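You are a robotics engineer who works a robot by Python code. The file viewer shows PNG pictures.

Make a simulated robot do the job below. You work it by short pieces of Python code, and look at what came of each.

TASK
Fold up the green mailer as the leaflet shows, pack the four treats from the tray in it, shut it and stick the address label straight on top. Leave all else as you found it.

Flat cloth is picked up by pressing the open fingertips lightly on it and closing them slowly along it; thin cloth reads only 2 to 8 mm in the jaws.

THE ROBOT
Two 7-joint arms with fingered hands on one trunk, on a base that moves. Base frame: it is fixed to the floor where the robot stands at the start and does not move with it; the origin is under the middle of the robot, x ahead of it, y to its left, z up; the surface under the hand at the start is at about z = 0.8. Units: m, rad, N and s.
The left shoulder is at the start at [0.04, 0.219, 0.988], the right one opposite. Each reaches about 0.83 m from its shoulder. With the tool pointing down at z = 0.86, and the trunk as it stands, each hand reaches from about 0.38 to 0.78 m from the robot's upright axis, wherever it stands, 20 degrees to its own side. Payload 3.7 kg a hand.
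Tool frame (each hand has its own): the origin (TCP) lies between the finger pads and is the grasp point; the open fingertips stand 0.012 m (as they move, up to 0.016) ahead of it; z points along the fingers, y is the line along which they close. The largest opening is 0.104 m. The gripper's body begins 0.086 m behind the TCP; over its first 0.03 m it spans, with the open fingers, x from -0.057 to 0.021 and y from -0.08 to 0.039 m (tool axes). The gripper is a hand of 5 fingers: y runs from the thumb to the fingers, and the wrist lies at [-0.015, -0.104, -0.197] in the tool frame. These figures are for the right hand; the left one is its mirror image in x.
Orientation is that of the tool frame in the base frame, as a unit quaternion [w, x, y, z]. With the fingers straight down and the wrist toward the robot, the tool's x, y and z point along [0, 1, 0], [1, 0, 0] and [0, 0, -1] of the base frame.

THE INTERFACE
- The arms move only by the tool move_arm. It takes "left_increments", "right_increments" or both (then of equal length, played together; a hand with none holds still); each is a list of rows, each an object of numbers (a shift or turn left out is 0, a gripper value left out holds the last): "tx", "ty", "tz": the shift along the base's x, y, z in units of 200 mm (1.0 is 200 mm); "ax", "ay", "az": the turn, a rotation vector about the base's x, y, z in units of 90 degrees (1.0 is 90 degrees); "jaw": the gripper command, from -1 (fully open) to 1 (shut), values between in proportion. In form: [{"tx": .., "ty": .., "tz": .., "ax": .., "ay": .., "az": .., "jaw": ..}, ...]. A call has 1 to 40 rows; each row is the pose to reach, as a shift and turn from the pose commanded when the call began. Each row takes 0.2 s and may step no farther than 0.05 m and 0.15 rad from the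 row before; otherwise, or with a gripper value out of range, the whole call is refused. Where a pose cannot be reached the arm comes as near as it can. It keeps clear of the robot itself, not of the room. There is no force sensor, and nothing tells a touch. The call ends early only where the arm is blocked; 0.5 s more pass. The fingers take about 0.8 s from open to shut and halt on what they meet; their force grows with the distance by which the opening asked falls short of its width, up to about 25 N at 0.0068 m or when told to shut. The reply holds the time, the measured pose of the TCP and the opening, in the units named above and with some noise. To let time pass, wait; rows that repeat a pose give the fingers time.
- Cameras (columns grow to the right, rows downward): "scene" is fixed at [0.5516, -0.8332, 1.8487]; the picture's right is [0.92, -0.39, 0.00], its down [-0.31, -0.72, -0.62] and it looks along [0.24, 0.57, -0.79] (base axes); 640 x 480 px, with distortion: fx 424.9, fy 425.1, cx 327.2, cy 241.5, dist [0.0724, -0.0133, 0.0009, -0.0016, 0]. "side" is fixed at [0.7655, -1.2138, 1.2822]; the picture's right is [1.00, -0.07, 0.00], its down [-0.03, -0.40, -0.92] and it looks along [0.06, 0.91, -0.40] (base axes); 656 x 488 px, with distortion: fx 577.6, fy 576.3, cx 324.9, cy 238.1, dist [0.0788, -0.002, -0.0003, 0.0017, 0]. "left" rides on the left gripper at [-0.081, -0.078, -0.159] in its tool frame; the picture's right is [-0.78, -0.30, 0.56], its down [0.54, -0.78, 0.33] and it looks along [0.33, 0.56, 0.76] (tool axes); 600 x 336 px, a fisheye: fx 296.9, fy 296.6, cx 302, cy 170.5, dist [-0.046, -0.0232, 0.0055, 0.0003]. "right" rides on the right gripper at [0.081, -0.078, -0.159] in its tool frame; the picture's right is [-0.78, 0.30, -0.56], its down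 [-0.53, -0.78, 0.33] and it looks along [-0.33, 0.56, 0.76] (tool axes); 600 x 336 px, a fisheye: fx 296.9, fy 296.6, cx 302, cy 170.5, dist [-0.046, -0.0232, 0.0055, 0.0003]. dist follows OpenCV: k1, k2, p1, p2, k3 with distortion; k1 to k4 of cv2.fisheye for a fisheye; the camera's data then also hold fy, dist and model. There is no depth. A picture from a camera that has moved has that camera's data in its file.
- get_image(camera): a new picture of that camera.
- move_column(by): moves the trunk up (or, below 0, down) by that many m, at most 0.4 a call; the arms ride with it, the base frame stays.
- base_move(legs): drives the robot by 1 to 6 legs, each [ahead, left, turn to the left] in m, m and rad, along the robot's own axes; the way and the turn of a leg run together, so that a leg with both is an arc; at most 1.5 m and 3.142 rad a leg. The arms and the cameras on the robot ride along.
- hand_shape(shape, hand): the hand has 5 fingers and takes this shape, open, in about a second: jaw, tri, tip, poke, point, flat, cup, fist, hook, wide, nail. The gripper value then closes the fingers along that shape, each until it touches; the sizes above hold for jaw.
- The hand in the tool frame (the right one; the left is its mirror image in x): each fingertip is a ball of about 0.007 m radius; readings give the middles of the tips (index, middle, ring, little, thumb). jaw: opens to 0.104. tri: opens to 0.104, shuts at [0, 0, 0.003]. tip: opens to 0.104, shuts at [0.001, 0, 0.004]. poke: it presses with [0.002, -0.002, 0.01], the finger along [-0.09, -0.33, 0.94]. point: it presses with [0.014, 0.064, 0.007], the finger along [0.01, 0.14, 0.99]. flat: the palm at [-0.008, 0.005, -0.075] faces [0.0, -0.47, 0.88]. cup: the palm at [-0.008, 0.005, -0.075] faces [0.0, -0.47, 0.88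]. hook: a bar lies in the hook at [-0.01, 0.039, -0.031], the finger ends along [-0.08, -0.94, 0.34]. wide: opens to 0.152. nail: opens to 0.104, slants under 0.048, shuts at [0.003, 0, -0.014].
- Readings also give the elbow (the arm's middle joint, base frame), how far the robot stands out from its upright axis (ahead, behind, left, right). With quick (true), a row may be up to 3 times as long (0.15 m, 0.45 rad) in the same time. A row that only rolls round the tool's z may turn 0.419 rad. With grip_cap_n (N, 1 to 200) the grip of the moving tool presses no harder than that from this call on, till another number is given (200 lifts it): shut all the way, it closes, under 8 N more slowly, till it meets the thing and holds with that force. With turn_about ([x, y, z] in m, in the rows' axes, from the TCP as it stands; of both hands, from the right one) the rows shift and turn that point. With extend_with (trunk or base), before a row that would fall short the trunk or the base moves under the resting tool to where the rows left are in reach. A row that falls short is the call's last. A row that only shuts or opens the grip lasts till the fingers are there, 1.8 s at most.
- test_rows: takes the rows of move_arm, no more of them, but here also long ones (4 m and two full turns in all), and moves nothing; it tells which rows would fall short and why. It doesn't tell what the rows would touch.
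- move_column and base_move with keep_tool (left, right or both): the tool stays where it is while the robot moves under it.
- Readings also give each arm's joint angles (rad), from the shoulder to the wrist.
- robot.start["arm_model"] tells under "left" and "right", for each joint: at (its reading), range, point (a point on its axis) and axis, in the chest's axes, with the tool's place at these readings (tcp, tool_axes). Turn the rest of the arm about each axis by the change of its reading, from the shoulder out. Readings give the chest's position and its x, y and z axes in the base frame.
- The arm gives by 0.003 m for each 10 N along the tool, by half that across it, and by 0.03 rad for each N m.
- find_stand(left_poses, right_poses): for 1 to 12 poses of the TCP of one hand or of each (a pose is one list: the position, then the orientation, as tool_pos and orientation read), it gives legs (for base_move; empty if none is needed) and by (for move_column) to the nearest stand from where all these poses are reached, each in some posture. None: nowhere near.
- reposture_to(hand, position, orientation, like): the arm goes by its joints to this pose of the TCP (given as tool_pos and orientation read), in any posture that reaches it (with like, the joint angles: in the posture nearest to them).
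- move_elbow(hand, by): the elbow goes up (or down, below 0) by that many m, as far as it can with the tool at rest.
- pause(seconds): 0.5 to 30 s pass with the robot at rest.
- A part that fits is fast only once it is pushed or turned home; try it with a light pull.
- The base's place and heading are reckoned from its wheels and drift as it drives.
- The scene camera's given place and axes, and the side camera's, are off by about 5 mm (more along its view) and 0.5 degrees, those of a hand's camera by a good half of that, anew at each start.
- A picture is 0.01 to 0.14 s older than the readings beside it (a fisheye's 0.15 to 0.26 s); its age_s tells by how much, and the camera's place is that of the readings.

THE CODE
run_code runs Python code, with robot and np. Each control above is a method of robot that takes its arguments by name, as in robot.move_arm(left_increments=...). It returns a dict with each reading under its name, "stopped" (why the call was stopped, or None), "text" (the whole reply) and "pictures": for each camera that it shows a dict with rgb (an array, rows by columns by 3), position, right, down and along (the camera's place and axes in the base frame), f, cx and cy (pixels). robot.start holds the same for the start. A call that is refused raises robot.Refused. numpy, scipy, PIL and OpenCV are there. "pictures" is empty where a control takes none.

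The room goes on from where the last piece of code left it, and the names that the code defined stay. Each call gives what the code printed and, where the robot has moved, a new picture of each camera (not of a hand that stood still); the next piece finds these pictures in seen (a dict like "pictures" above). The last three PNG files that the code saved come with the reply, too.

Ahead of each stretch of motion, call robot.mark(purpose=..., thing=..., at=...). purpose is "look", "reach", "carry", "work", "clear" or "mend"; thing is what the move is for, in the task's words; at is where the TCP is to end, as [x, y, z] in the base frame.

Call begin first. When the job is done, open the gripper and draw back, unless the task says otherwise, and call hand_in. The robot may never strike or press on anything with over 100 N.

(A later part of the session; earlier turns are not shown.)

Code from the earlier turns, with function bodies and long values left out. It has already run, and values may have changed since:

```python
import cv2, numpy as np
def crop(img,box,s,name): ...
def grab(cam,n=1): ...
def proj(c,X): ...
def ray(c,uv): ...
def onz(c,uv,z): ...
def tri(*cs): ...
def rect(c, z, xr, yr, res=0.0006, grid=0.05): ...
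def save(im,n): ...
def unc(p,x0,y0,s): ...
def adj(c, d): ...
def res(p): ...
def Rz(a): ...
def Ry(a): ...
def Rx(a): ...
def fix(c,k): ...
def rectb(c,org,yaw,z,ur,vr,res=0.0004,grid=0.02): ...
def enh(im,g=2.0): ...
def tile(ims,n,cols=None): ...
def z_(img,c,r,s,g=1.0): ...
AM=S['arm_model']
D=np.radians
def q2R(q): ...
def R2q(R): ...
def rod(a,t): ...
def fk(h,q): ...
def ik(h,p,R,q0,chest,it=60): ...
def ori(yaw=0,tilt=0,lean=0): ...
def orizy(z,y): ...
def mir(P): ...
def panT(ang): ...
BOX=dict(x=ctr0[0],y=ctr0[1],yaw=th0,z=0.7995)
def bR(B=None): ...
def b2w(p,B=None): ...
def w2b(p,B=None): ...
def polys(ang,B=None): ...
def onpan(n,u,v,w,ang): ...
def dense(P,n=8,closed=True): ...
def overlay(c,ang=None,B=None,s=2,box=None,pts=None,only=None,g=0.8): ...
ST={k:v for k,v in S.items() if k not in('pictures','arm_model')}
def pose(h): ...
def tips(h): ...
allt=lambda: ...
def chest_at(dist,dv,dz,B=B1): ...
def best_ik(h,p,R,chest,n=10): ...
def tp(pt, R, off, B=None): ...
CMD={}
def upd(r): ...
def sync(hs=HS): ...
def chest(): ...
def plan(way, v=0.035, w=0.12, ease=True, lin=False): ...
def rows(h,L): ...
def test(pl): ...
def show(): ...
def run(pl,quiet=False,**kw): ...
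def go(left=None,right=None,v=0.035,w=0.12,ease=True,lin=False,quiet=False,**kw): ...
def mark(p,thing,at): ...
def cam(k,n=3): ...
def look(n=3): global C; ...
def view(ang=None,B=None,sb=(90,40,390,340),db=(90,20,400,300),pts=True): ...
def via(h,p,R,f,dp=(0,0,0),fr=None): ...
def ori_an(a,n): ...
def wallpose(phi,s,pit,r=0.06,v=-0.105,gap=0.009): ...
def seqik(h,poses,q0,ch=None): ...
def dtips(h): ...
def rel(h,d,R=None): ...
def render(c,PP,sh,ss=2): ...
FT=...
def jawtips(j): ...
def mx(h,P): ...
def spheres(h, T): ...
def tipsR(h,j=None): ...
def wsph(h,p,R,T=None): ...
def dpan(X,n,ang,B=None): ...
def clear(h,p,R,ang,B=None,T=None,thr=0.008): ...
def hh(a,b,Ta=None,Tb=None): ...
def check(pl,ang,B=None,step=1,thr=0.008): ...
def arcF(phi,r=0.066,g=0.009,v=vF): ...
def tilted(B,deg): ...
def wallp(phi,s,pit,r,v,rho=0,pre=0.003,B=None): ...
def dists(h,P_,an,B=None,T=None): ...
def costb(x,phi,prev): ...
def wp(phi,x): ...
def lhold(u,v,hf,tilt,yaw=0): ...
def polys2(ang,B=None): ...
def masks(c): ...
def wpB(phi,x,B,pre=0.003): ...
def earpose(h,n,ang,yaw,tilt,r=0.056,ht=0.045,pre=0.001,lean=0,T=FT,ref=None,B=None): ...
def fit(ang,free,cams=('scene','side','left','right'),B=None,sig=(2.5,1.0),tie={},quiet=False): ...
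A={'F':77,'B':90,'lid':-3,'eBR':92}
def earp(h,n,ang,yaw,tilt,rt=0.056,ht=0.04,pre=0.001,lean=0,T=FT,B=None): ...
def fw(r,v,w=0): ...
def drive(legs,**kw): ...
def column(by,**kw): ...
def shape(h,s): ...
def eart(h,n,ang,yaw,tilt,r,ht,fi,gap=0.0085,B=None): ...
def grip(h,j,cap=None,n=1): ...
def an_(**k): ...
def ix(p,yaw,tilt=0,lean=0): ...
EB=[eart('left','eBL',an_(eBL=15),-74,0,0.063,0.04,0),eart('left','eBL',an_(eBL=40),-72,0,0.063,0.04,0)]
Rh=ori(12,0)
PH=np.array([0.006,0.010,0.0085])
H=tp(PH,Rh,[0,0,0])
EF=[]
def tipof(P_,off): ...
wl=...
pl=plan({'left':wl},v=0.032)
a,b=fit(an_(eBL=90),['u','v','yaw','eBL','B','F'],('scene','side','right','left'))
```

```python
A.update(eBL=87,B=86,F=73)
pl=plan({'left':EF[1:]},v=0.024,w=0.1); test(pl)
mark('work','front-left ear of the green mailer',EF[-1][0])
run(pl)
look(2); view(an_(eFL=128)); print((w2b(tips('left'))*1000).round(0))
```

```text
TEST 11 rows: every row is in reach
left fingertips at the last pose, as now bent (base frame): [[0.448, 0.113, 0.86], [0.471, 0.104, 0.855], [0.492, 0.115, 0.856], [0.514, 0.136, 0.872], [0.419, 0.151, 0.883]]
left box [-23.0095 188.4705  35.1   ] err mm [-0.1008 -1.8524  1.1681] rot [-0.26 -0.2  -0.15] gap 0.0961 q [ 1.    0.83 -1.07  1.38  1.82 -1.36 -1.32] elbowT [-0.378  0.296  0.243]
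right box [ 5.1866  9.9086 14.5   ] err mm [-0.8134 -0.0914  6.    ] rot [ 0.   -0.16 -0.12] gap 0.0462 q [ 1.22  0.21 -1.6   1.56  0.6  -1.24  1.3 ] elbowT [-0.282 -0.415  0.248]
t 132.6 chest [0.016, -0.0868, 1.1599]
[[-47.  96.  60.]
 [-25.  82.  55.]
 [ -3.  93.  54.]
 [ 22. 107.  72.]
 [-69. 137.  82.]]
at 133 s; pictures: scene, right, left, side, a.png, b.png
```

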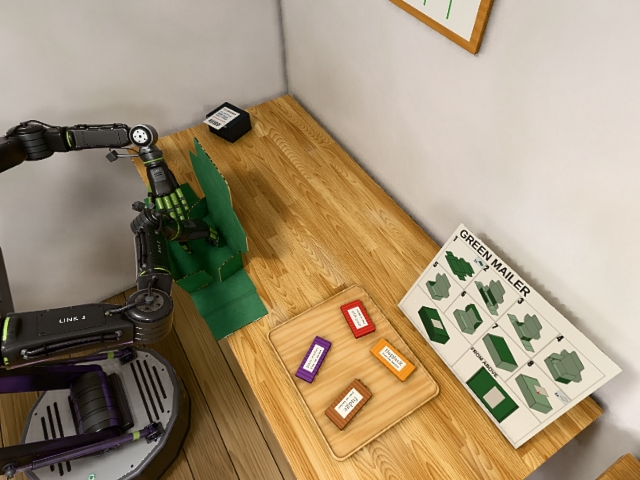

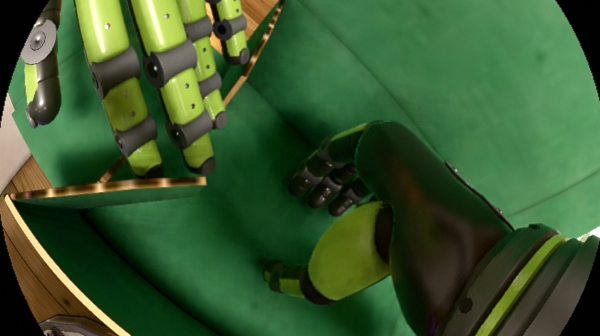

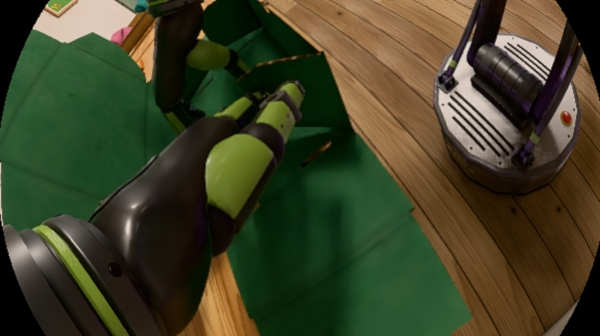

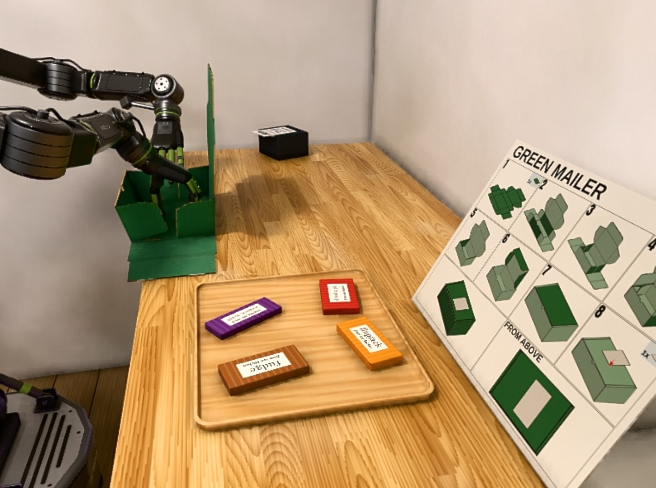

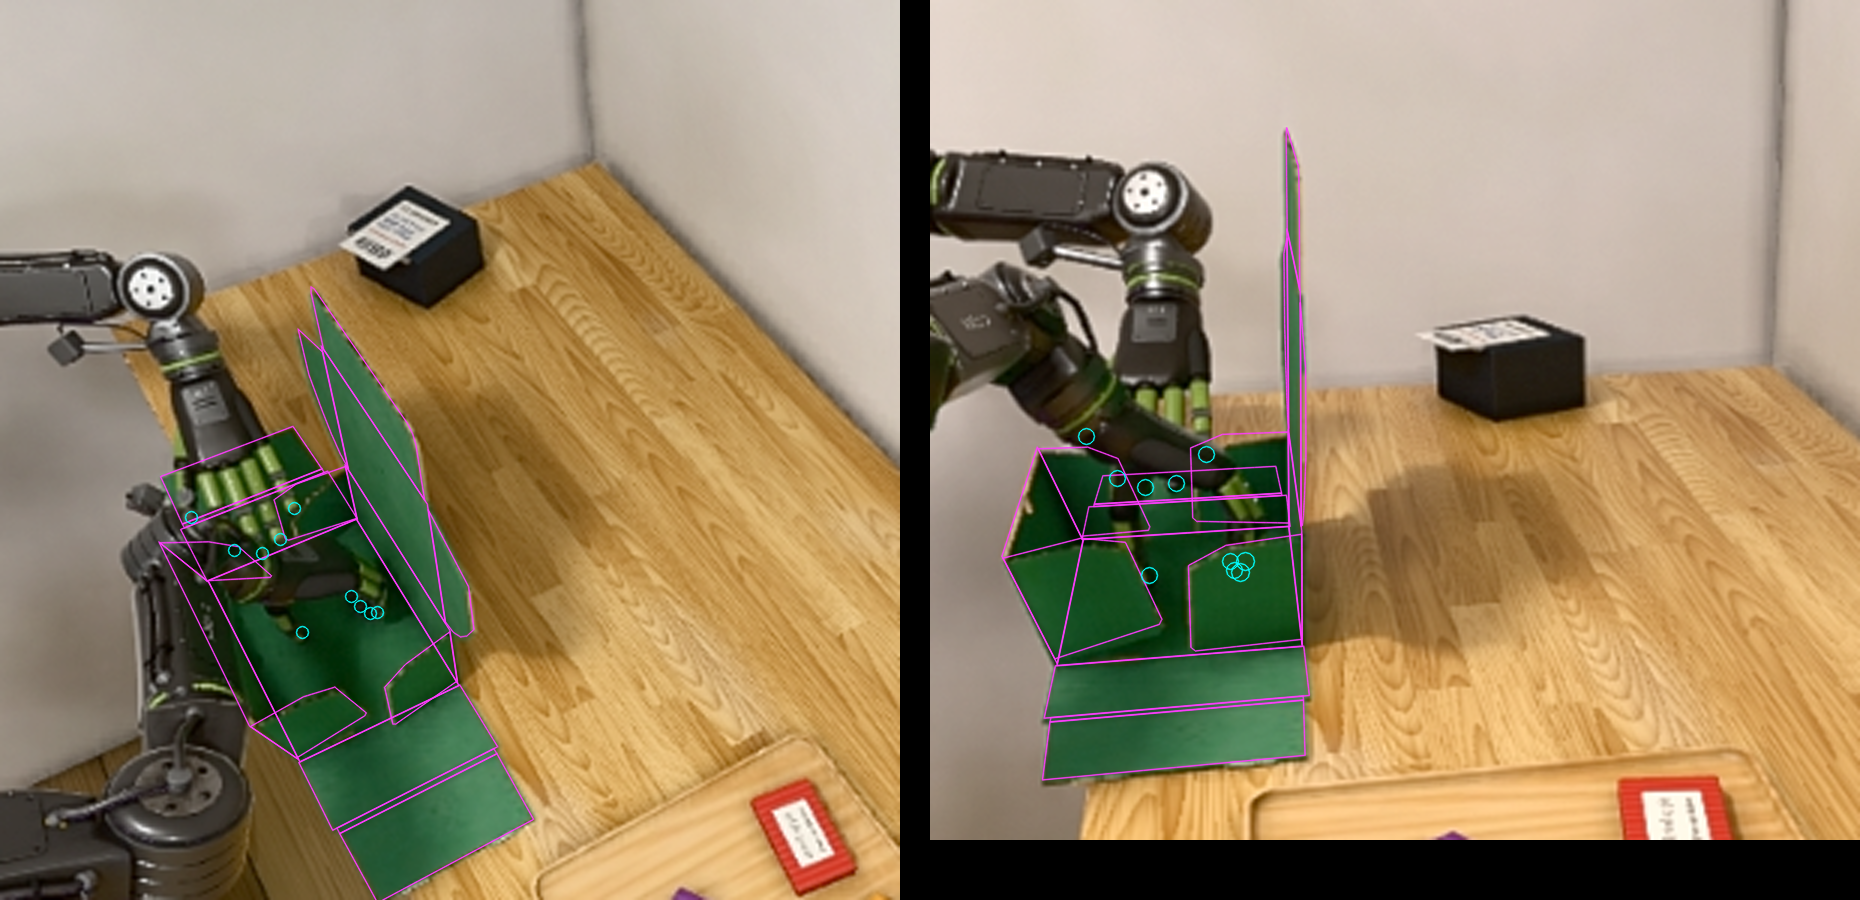

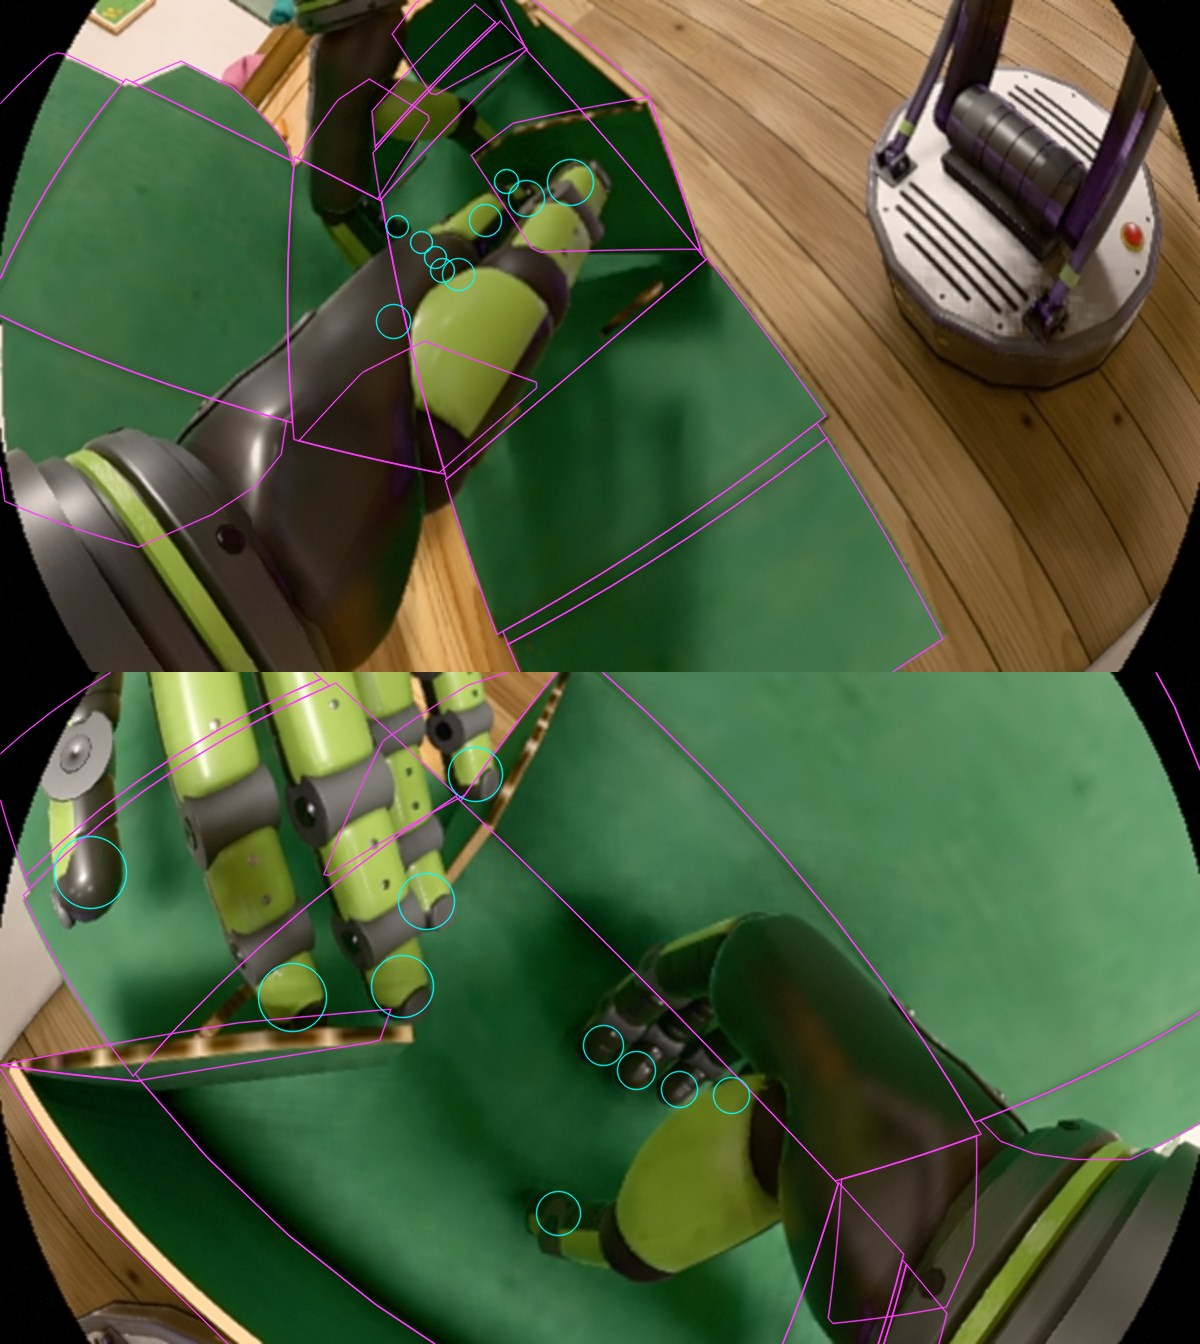

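```python
A.update(eFL=88,eBL=87)
def sidept(s,th,r,u,gap=0.009):
    return np.array([u,s*(0.1285+r*np.cos(D(th))+gap*np.sin(D(th))),r*np.sin(D(th))-gap*np.cos(D(th))])
wl=[ix([-0.052,0.150,0.062],-90,3),
    ix([-0.100,0.190,0.045],-62,16),
    ix([-0.122,0.200,0.005],-35,29),
    ix([-0.108,0.200,-0.018],-22,34),
    ix([-0.080,0.198,-0.018],-18,35)]
seq=[(0,-0.078,-18,35),(12,-0.072,-20,35),(30,-0.058,-27,33),(52,-0.048,-38,28),(75,-0.043,-48,21),(96,-0.04,-55,16)]
WL=[ix(sidept(1,th,0.067,u),y,t) for th,u,y,t in seq]
for (th,u,y,t),P_ in zip(seq,WL): print(th,clear('left',*P_,an_(oL=min(th,90))),hh(P_,CMD['right']))
pl=plan({'left':wl},v=0.032); check(pl,lambda s:an_(eFL=128-42*min(1,s*7))); test(pl)
seqik('left',[('w%d'%i,p) for i,p in enumerate(wl+WL)],ST['left_joint angles']);
print(AM['left']['lo'],AM['left']['hi'])
```

```text
0 ['oL-f1 -3', 'sL-f1 -6', 'iL-f1 -6', 'table-f1 6'] f0/th 184
12 ['oL-f0 -2', 'sL-f1 -2', 'iL-f1 -2', 'table-f2 2'] th/cam 175
30 ['oL-f0 -0', 'sL-f0 2', 'iL-f0 5'] th/cam 156
52 ['oL-f0 0', 'sL-f0 6'] th/cam 133
75 ['oL-f0 1'] th/cam 108
96 ['eFL-f0 -5', 'oL-f0 -6', 'sL-f0 5'] th/cam 89
0 f1/th 76  l:['eBL-f3 -6']
1 f1/palm 105  l:[]
2 f0/cam 111  l:[]
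3 f0/cam 116  l:[]
4 f0/cam 124  l:[]
5 f0/cam 133  l:[]
6 f0/cam 142  l:[]
7 f0/cam 150  l:[]
8 f0/cam 159  l:[]
9 f0/cam 168  l:[]
10 f0/cam 177  l:[]
11 f0/cam 187  l:[]
12 f0/cam 197  l:[]
13 f0/th 195  l:['oL-f1 6', 'sL-f1 6', 'iL-f1 6']
14 f0/th 189  l:['oL-f1 5', 'sL-f1 3', 'iL-f1 3']
TEST 15 rows: every row is in reach
left fingertips at the last pose, as now bent (base frame): [[0.399, 0.208, 0.786], [0.413, 0.228, 0.787], [0.407, 0.251, 0.781], [0.386, 0.277, 0.783], [0.35, 0.187, 0.782]]
w0       [ 0.91  0.99 -1.01  1.4   1.91 -1.31 -1.36] err 0.000 elb [-0.42  0.33  0.25] wr [-0.14  0.25  0.23]
w1       [ 0.32  1.43 -0.88  1.79  2.43 -0.6  -1.54] err 0.000 elb [-0.54  0.38  0.31] wr [-0.3   0.31  0.16]
w2       [-0.69  1.03 -0.07  1.93  2.83 -0.22 -2.14] err 0.000 elb [-0.66  0.34  0.22] wr [-0.43  0.26  0.06]
w3       [-0.65  0.69 -0.06  1.88  2.82 -0.14 -2.32] err 0.000 elb [-0.71  0.27  0.15] wr [-0.45  0.22  0.01]
w4       [-0.56  0.63 -0.09  1.86  2.82 -0.07 -2.34] err 0.000 elb [-0.7   0.26  0.13] wr [-0.43  0.2   0.01]
w5       [-0.57  0.64 -0.09  1.9   2.82 -0.03 -2.33] err 0.000 elb [-0.69  0.26  0.13] wr [-0.43  0.19  0.02]
w6       [-0.55  0.72 -0.11  1.92  2.83 -0.02 -2.27] err 0.000 elb [-0.68  0.28  0.14] wr [-0.42  0.2   0.03]
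w7       [-0.46  0.95 -0.2   1.93  2.83 -0.03 -2.11] err 0.000 elb [-0.64  0.33  0.18] wr [-0.39  0.23  0.06]
w8       [-0.15  1.25 -0.51  1.92  2.83 -0.1  -1.89] err 0.000 elb [-0.57  0.37  0.25] wr [-0.35  0.25  0.11]
w9       [ 0.95  1.39 -1.6   1.91  2.69 -0.17 -1.58] err 0.000 elb [-0.51  0.38  0.31] wr [-0.3   0.25  0.15]
w10      [ 1.42  1.3  -2.01  1.89  2.4  -0.26 -1.24] err 0.000 elb [-0.48  0.37  0.34] wr [-0.27  0.24  0.18]
[-1.1519 -0.4014 -2.5656  0.3    -2.8623 -2.0071 -3.002 ] [2.9671 2.5656 2.5656 2.5133 2.8623 2.0071 3.002 ]
at 133 s; pictures: scene, side
```

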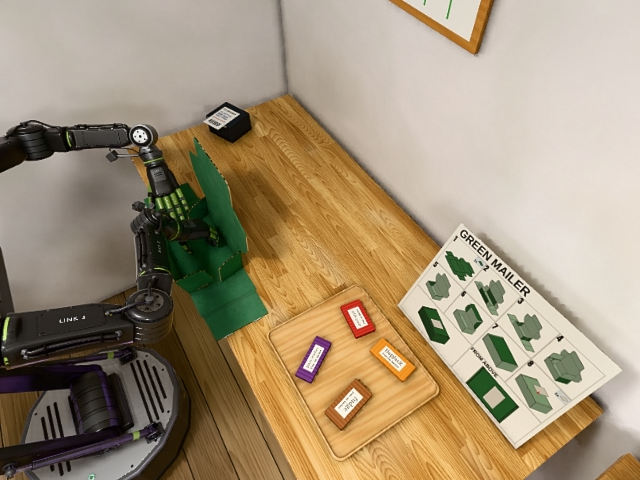

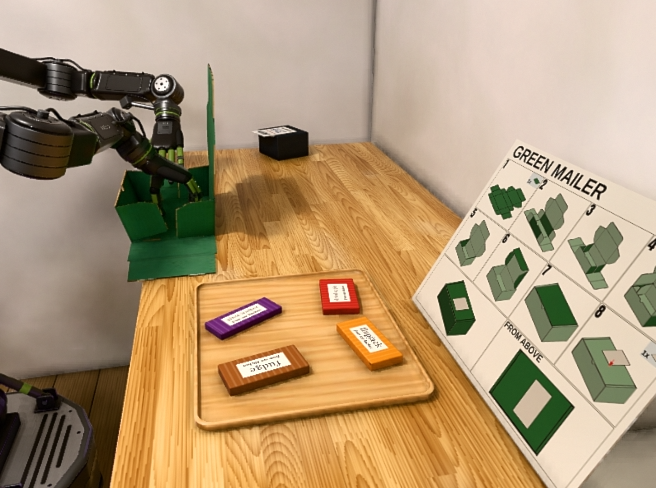

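```python
print(((mx('left',ST['left_fingertips'])-FT)*1000).round(1))
wl=[ix([-0.052,0.150,0.062],-90,2),
    ix([-0.100,0.188,0.045],-64,12),
    ix([-0.122,0.196,0.003],-38,22),
    ix([-0.110,0.196,-0.021],-27,26),
    ix([-0.081,0.194,-0.021],-23,27)]
seq=[(0,-0.080,-23,27),(12,-0.074,-24,27),(30,-0.060,-30,26),(52,-0.049,-40,22),(75,-0.044,-49,17),(96,-0.041,-55,13)]
WL=[ix(sidept(1,th,0.065,u),y,t) for th,u,y,t in seq]
for (th,u,y,t),P_ in zip(seq,WL): print(th,clear('left',*P_,an_(oL=min(th,90)),T=FT))
seqik('left',[('w%d'%i,p) for i,p in enumerate(wl+WL)],ST['left_joint angles']);
pl=plan({'left':wl},v=0.032); r=test(pl)
print([clear('left',p,R,A) for p,R,j in pl['left'][-4:]])
if 'every row' in r['text']:
    mark('reach','left side wall of the green mailer',wl[-1][0]); run(pl)
    look(2); a,b=fit(A,['u','v','yaw','eFL','eBL','B','F'],('scene','side','right','left')); view(a,b); print((w2b(tips('left'))*1000).round(0))
```

```text
[[ 0.8 -1.1 -1.5]
 [ 0.   0.1 -1.2]
 [ 0.3 -5.6  5.7]
 [ 0.3 -0.3  0. ]
 [-0.4  0.9 -0.1]]
0 ['oL-f1 -3', 'sL-f1 -5', 'iL-f2 -6', 'table-f1 6']
12 ['oL-f0 -1', 'sL-f1 0', 'iL-f1 -0', 'table-f1 3']
30 ['oL-f0 0', 'sL-f0 4', 'iL-f0 7']
52 ['oL-f0 0']
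75 ['oL-f0 0']
96 ['eFL-f0 -6', 'oL-f0 -7']
w0       [ 0.92  0.99 -1.01  1.42  1.9  -1.31 -1.34] err 0.000 elb [-0.42  0.33  0.25] wr [-0.14  0.25  0.23]
w1       [ 0.42  1.42 -0.93  1.81  2.26 -0.65 -1.38] err 0.000 elb [-0.54  0.38  0.31] wr [-0.29  0.3   0.17]
w2       [-0.68  1.23 -0.13  1.99  2.83 -0.12 -2.01] err 0.000 elb [-0.63  0.37  0.26] wr [-0.42  0.26  0.09]
w3       [-0.64  0.95 -0.15  1.96  2.82 -0.01 -2.15] err 0.000 elb [-0.67  0.33  0.2 ] wr [-0.44  0.23  0.05]
w4       [-0.53  0.9  -0.22  1.94  2.82  0.07 -2.15] err 0.000 elb [-0.66  0.32  0.18] wr [-0.42  0.21  0.04]
w5       [-0.54  0.93 -0.21  1.98  2.83  0.1  -2.12] err 0.000 elb [-0.66  0.32  0.18] wr [-0.42  0.21  0.06]
w6       [-0.52  1.   -0.22  2.01  2.83  0.12 -2.07] err 0.000 elb [-0.65  0.34  0.2 ] wr [-0.41  0.21  0.07]
w7       [-0.37  1.18 -0.34  1.99  2.83  0.06 -1.94] err 0.000 elb [-0.6   0.36  0.23] wr [-0.38  0.23  0.09]
w8       [ 0.3   1.4  -1.    1.96  2.83 -0.05 -1.76] err 0.000 elb [-0.54  0.38  0.29] wr [-0.34  0.25  0.13]
w9       [ 1.48  1.36 -2.14  1.93  2.65 -0.15 -1.47] err 0.000 elb [-0.49  0.38  0.34] wr [-0.29  0.25  0.17]
w10      [ 1.76  1.24 -2.4   1.91  2.56 -0.21 -1.32] err 0.000 elb [-0.46  0.37  0.37] wr [-0.27  0.23  0.19]
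TEST 14 rows: every row is in reach
left fingertips at the last pose, as now bent (base frame): [[0.399, 0.204, 0.783], [0.415, 0.223, 0.783], [0.41, 0.246, 0.778], [0.392, 0.274, 0.784], [0.348, 0.187, 0.785]]
[[], [], [], ['oL-f1 5', 'sL-f1 4', 'iL-f1 4', 'table-f1 7']]
left box [-145.8077  231.7081  -83.    ] err mm [-0.0595 -1.7258  1.5836] rot [ 0.01 -0.21  0.17] gap 0.0961 q [-0.56  0.55  0.08  1.95  1.23 -0.35 -0.81] elbowT [-0.705  0.236  0.118]
right box [ 5.1415  9.612  14.3   ] err mm [-0.8585 -0.388   5.8   ] rot [ 0.09 -0.24 -0.12] gap 0.0472 q [ 1.22  0.21 -1.6   1.56  0.6  -1.23  1.3 ] elbowT [-0.282 -0.414  0.249]
t 136.8 chest [0.0137, -0.0875, 1.16]
cost 102 {'eFL': '102.7(1)', 'eBL': '90.6(1)', 'B': '86.5(0)', 'F': '71.0(0)'} T mm [-109.6 -108.1    0. ] yaw 0.06 pitch 0.0 roll 0.0
[[ -82.  191.  -17.]
 [ -63.  209.  -17.]
 [ -65.  232.  -25.]
 [ -77.  262.  -17.]
 [-134.  184.  -15.]]
at 137 s; pictures: scene, right, left, side, a.png, b.png
```

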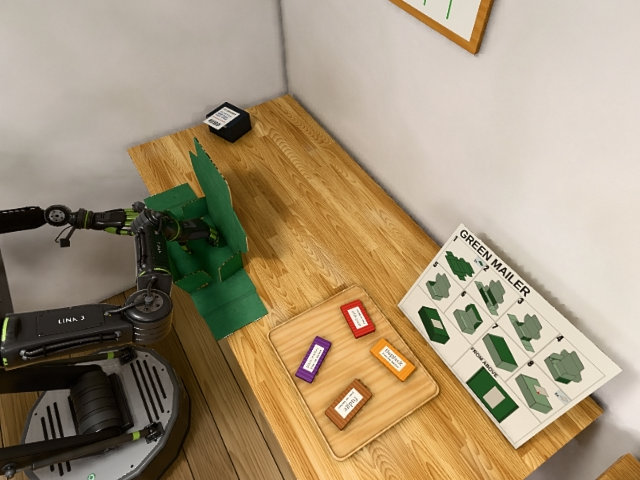

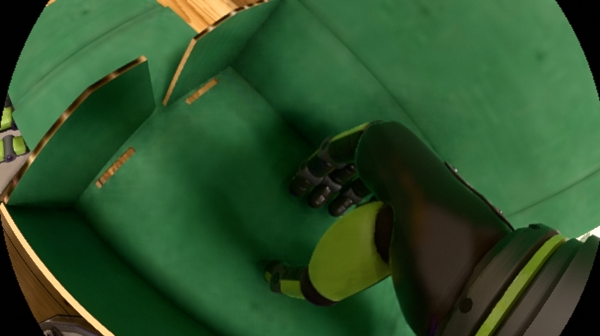

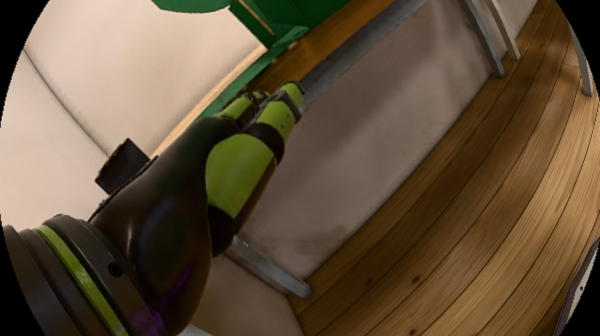

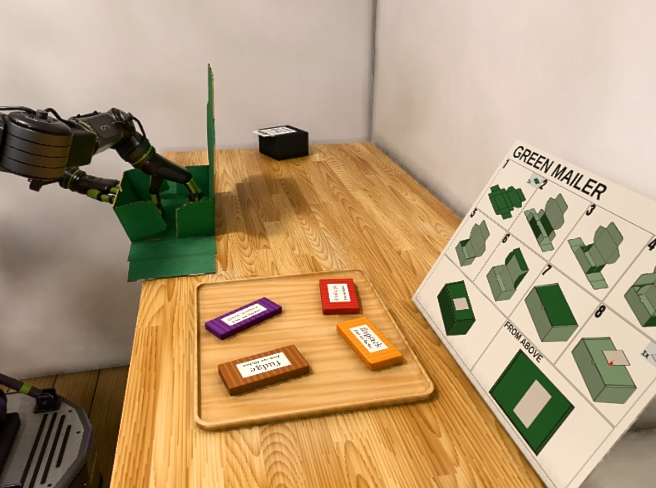

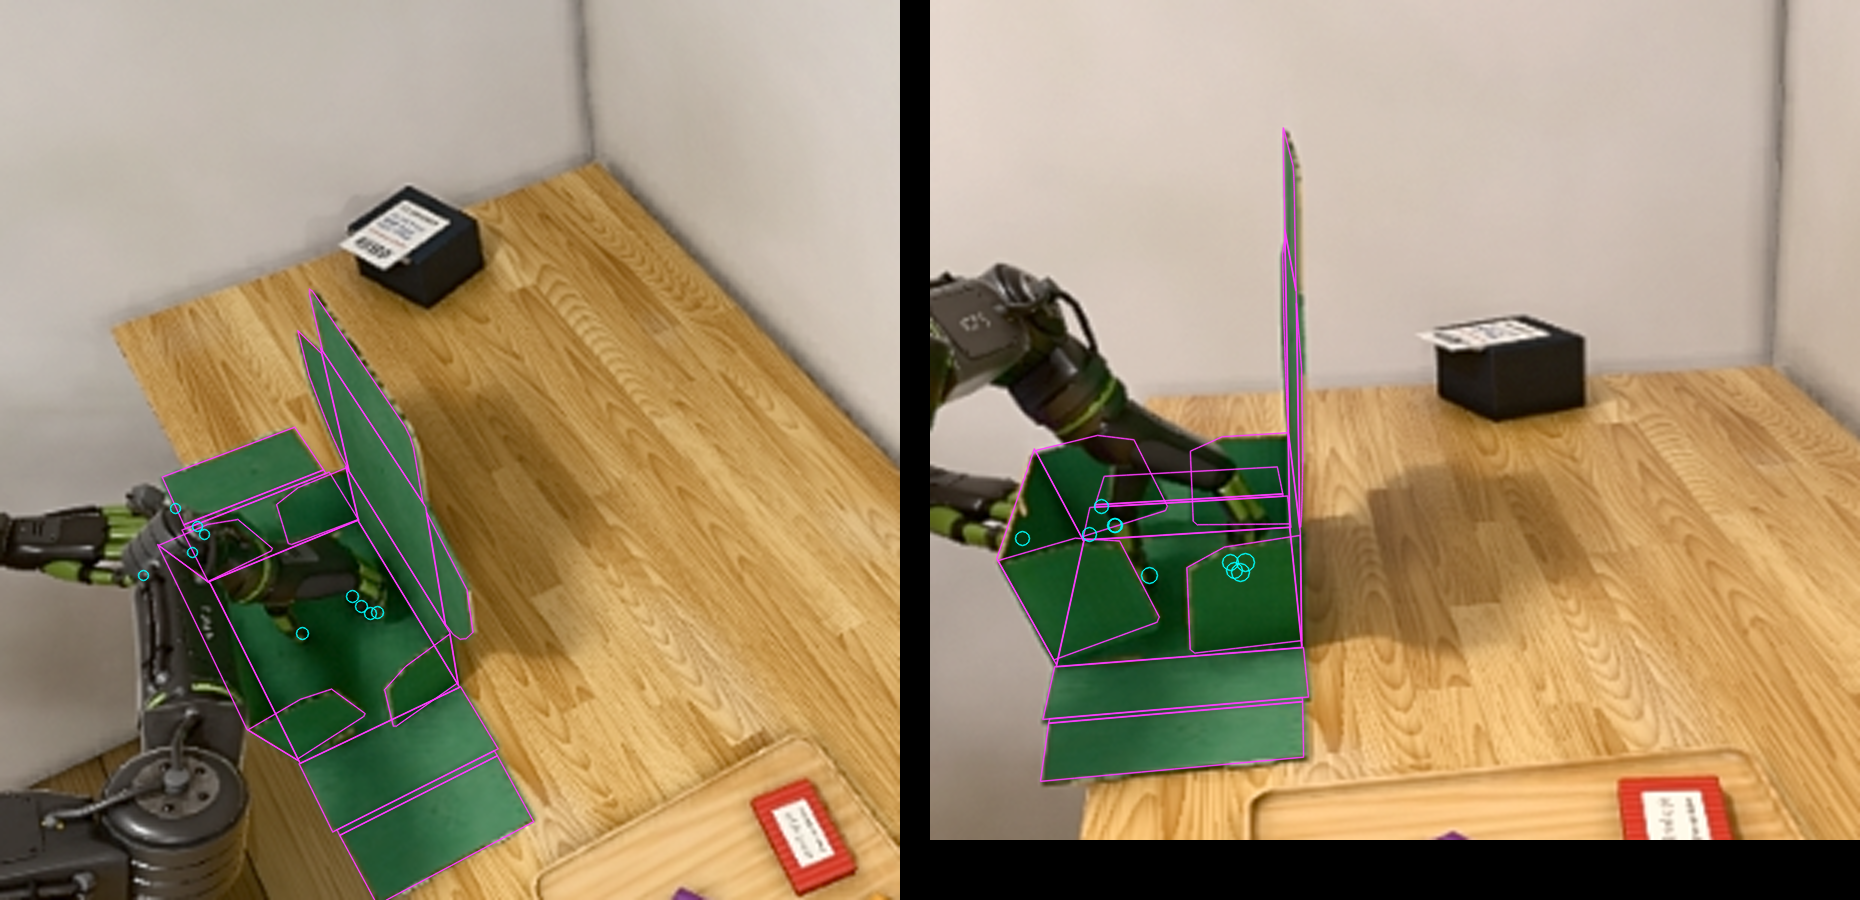

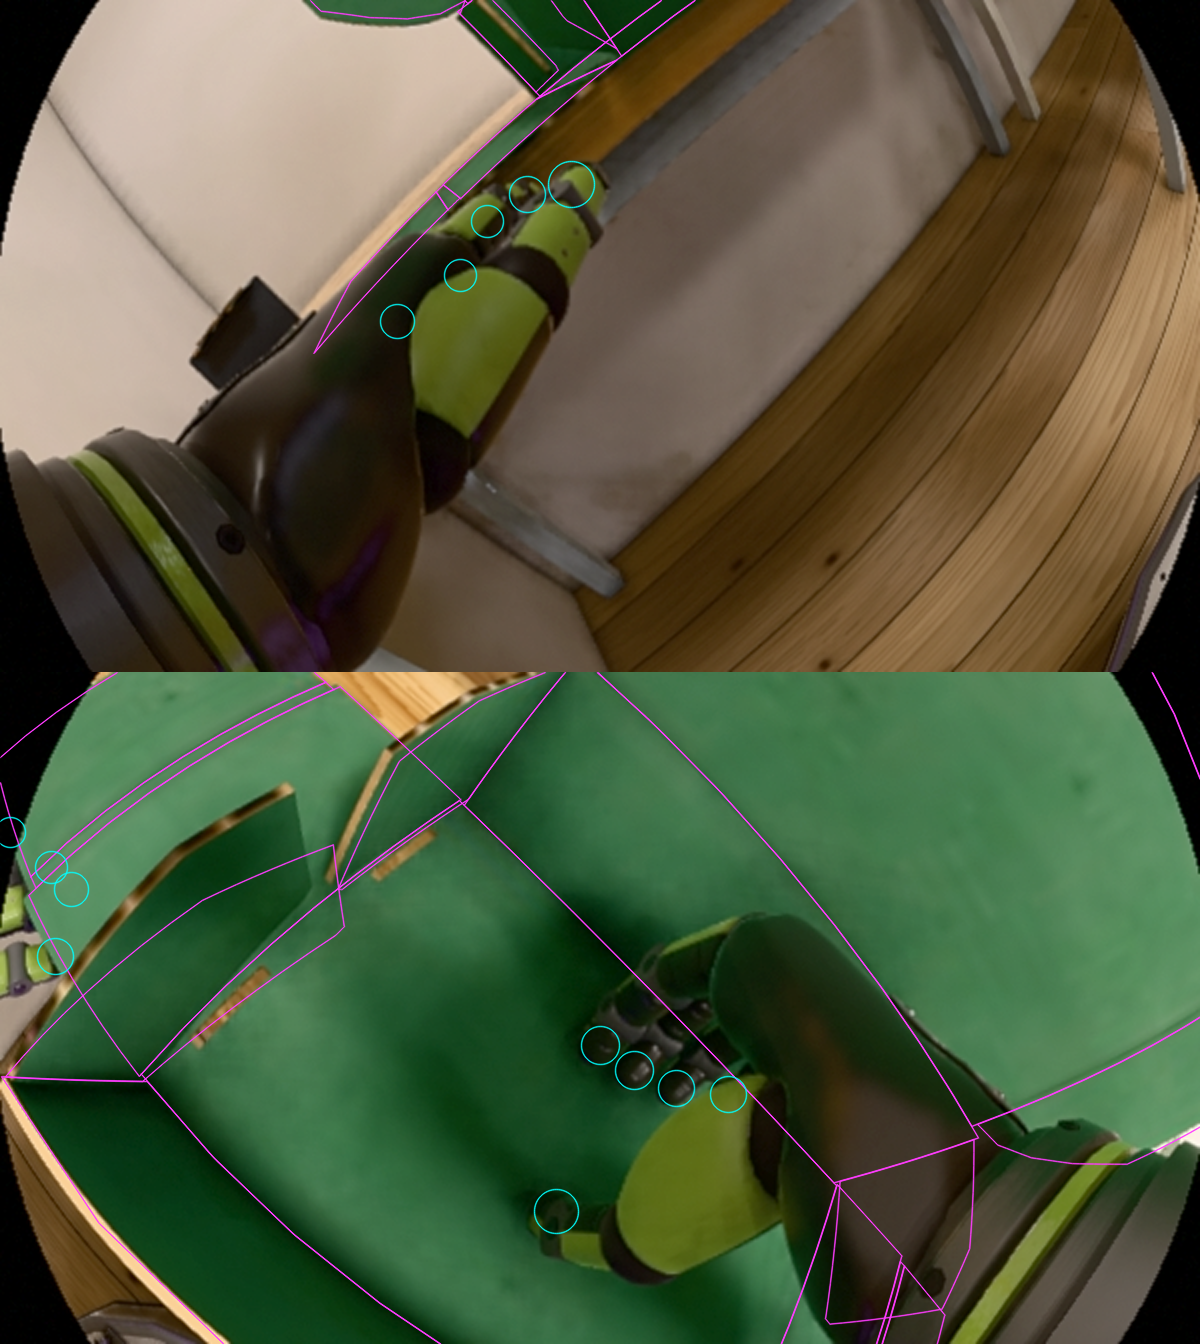

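```python
A.update(eFL=88,eBL=87,F=72.5,B=86.3); BOX['x'],BOX['y'],_=b2w([0,-0.001,0])
WL=[ix(sidept(1,th,0.065,u),y,t) for th,u,y,t in seq]
pl=plan({'left':WL},v=0.018,w=0.09); r=test(pl)
if 'every row' in r['text']:
    mark('work','left side wall of the green mailer',WL[-1][0]); run(pl)
    look(2); a,b=fit(an_(oL=90),['u','v','yaw','oL'],('scene','side','right')); view(a,b); print((w2b(tips('left'))*1000).round(0))
```

```text
TEST 10 rows: every row is in reach
left fingertips at the last pose, as now bent (base frame): [[0.448, 0.146, 0.869], [0.472, 0.154, 0.867], [0.479, 0.177, 0.863], [0.481, 0.208, 0.877], [0.398, 0.158, 0.883]]
left box [-81.5509 209.5931  22.2   ] err mm [1.0068 0.4082 0.1639] rot [-0.13  0.01  0.34] gap 0.0961 q [ 0.06  0.92 -0.17  1.92  1.45 -0.99 -0.7 ] elbowT [-0.546  0.322  0.167]
right box [ 6.7534 10.5693 14.4   ] err mm [ 0.7534 -0.4307  5.9   ] rot [-0.08 -0.08 -0.28] gap 0.0477 q [ 1.22  0.22 -1.6   1.56  0.6  -1.24  1.3 ] elbowT [-0.281 -0.414  0.25 ]
t 139.3 chest [0.0145, -0.0872, 1.1597]
cost 122 {'oL': '91.0(0)'} T mm [-107.1 -115.5    0. ] yaw -0.78 pitch 0.0 roll 0.0
[[-39. 132.  69.]
 [-15. 135.  65.]
 [ -5. 157.  63.]
 [  2. 187.  74.]
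 [-88. 151.  81.]]
at 139 s; pictures: scene, left, side, a.png, b.png
```

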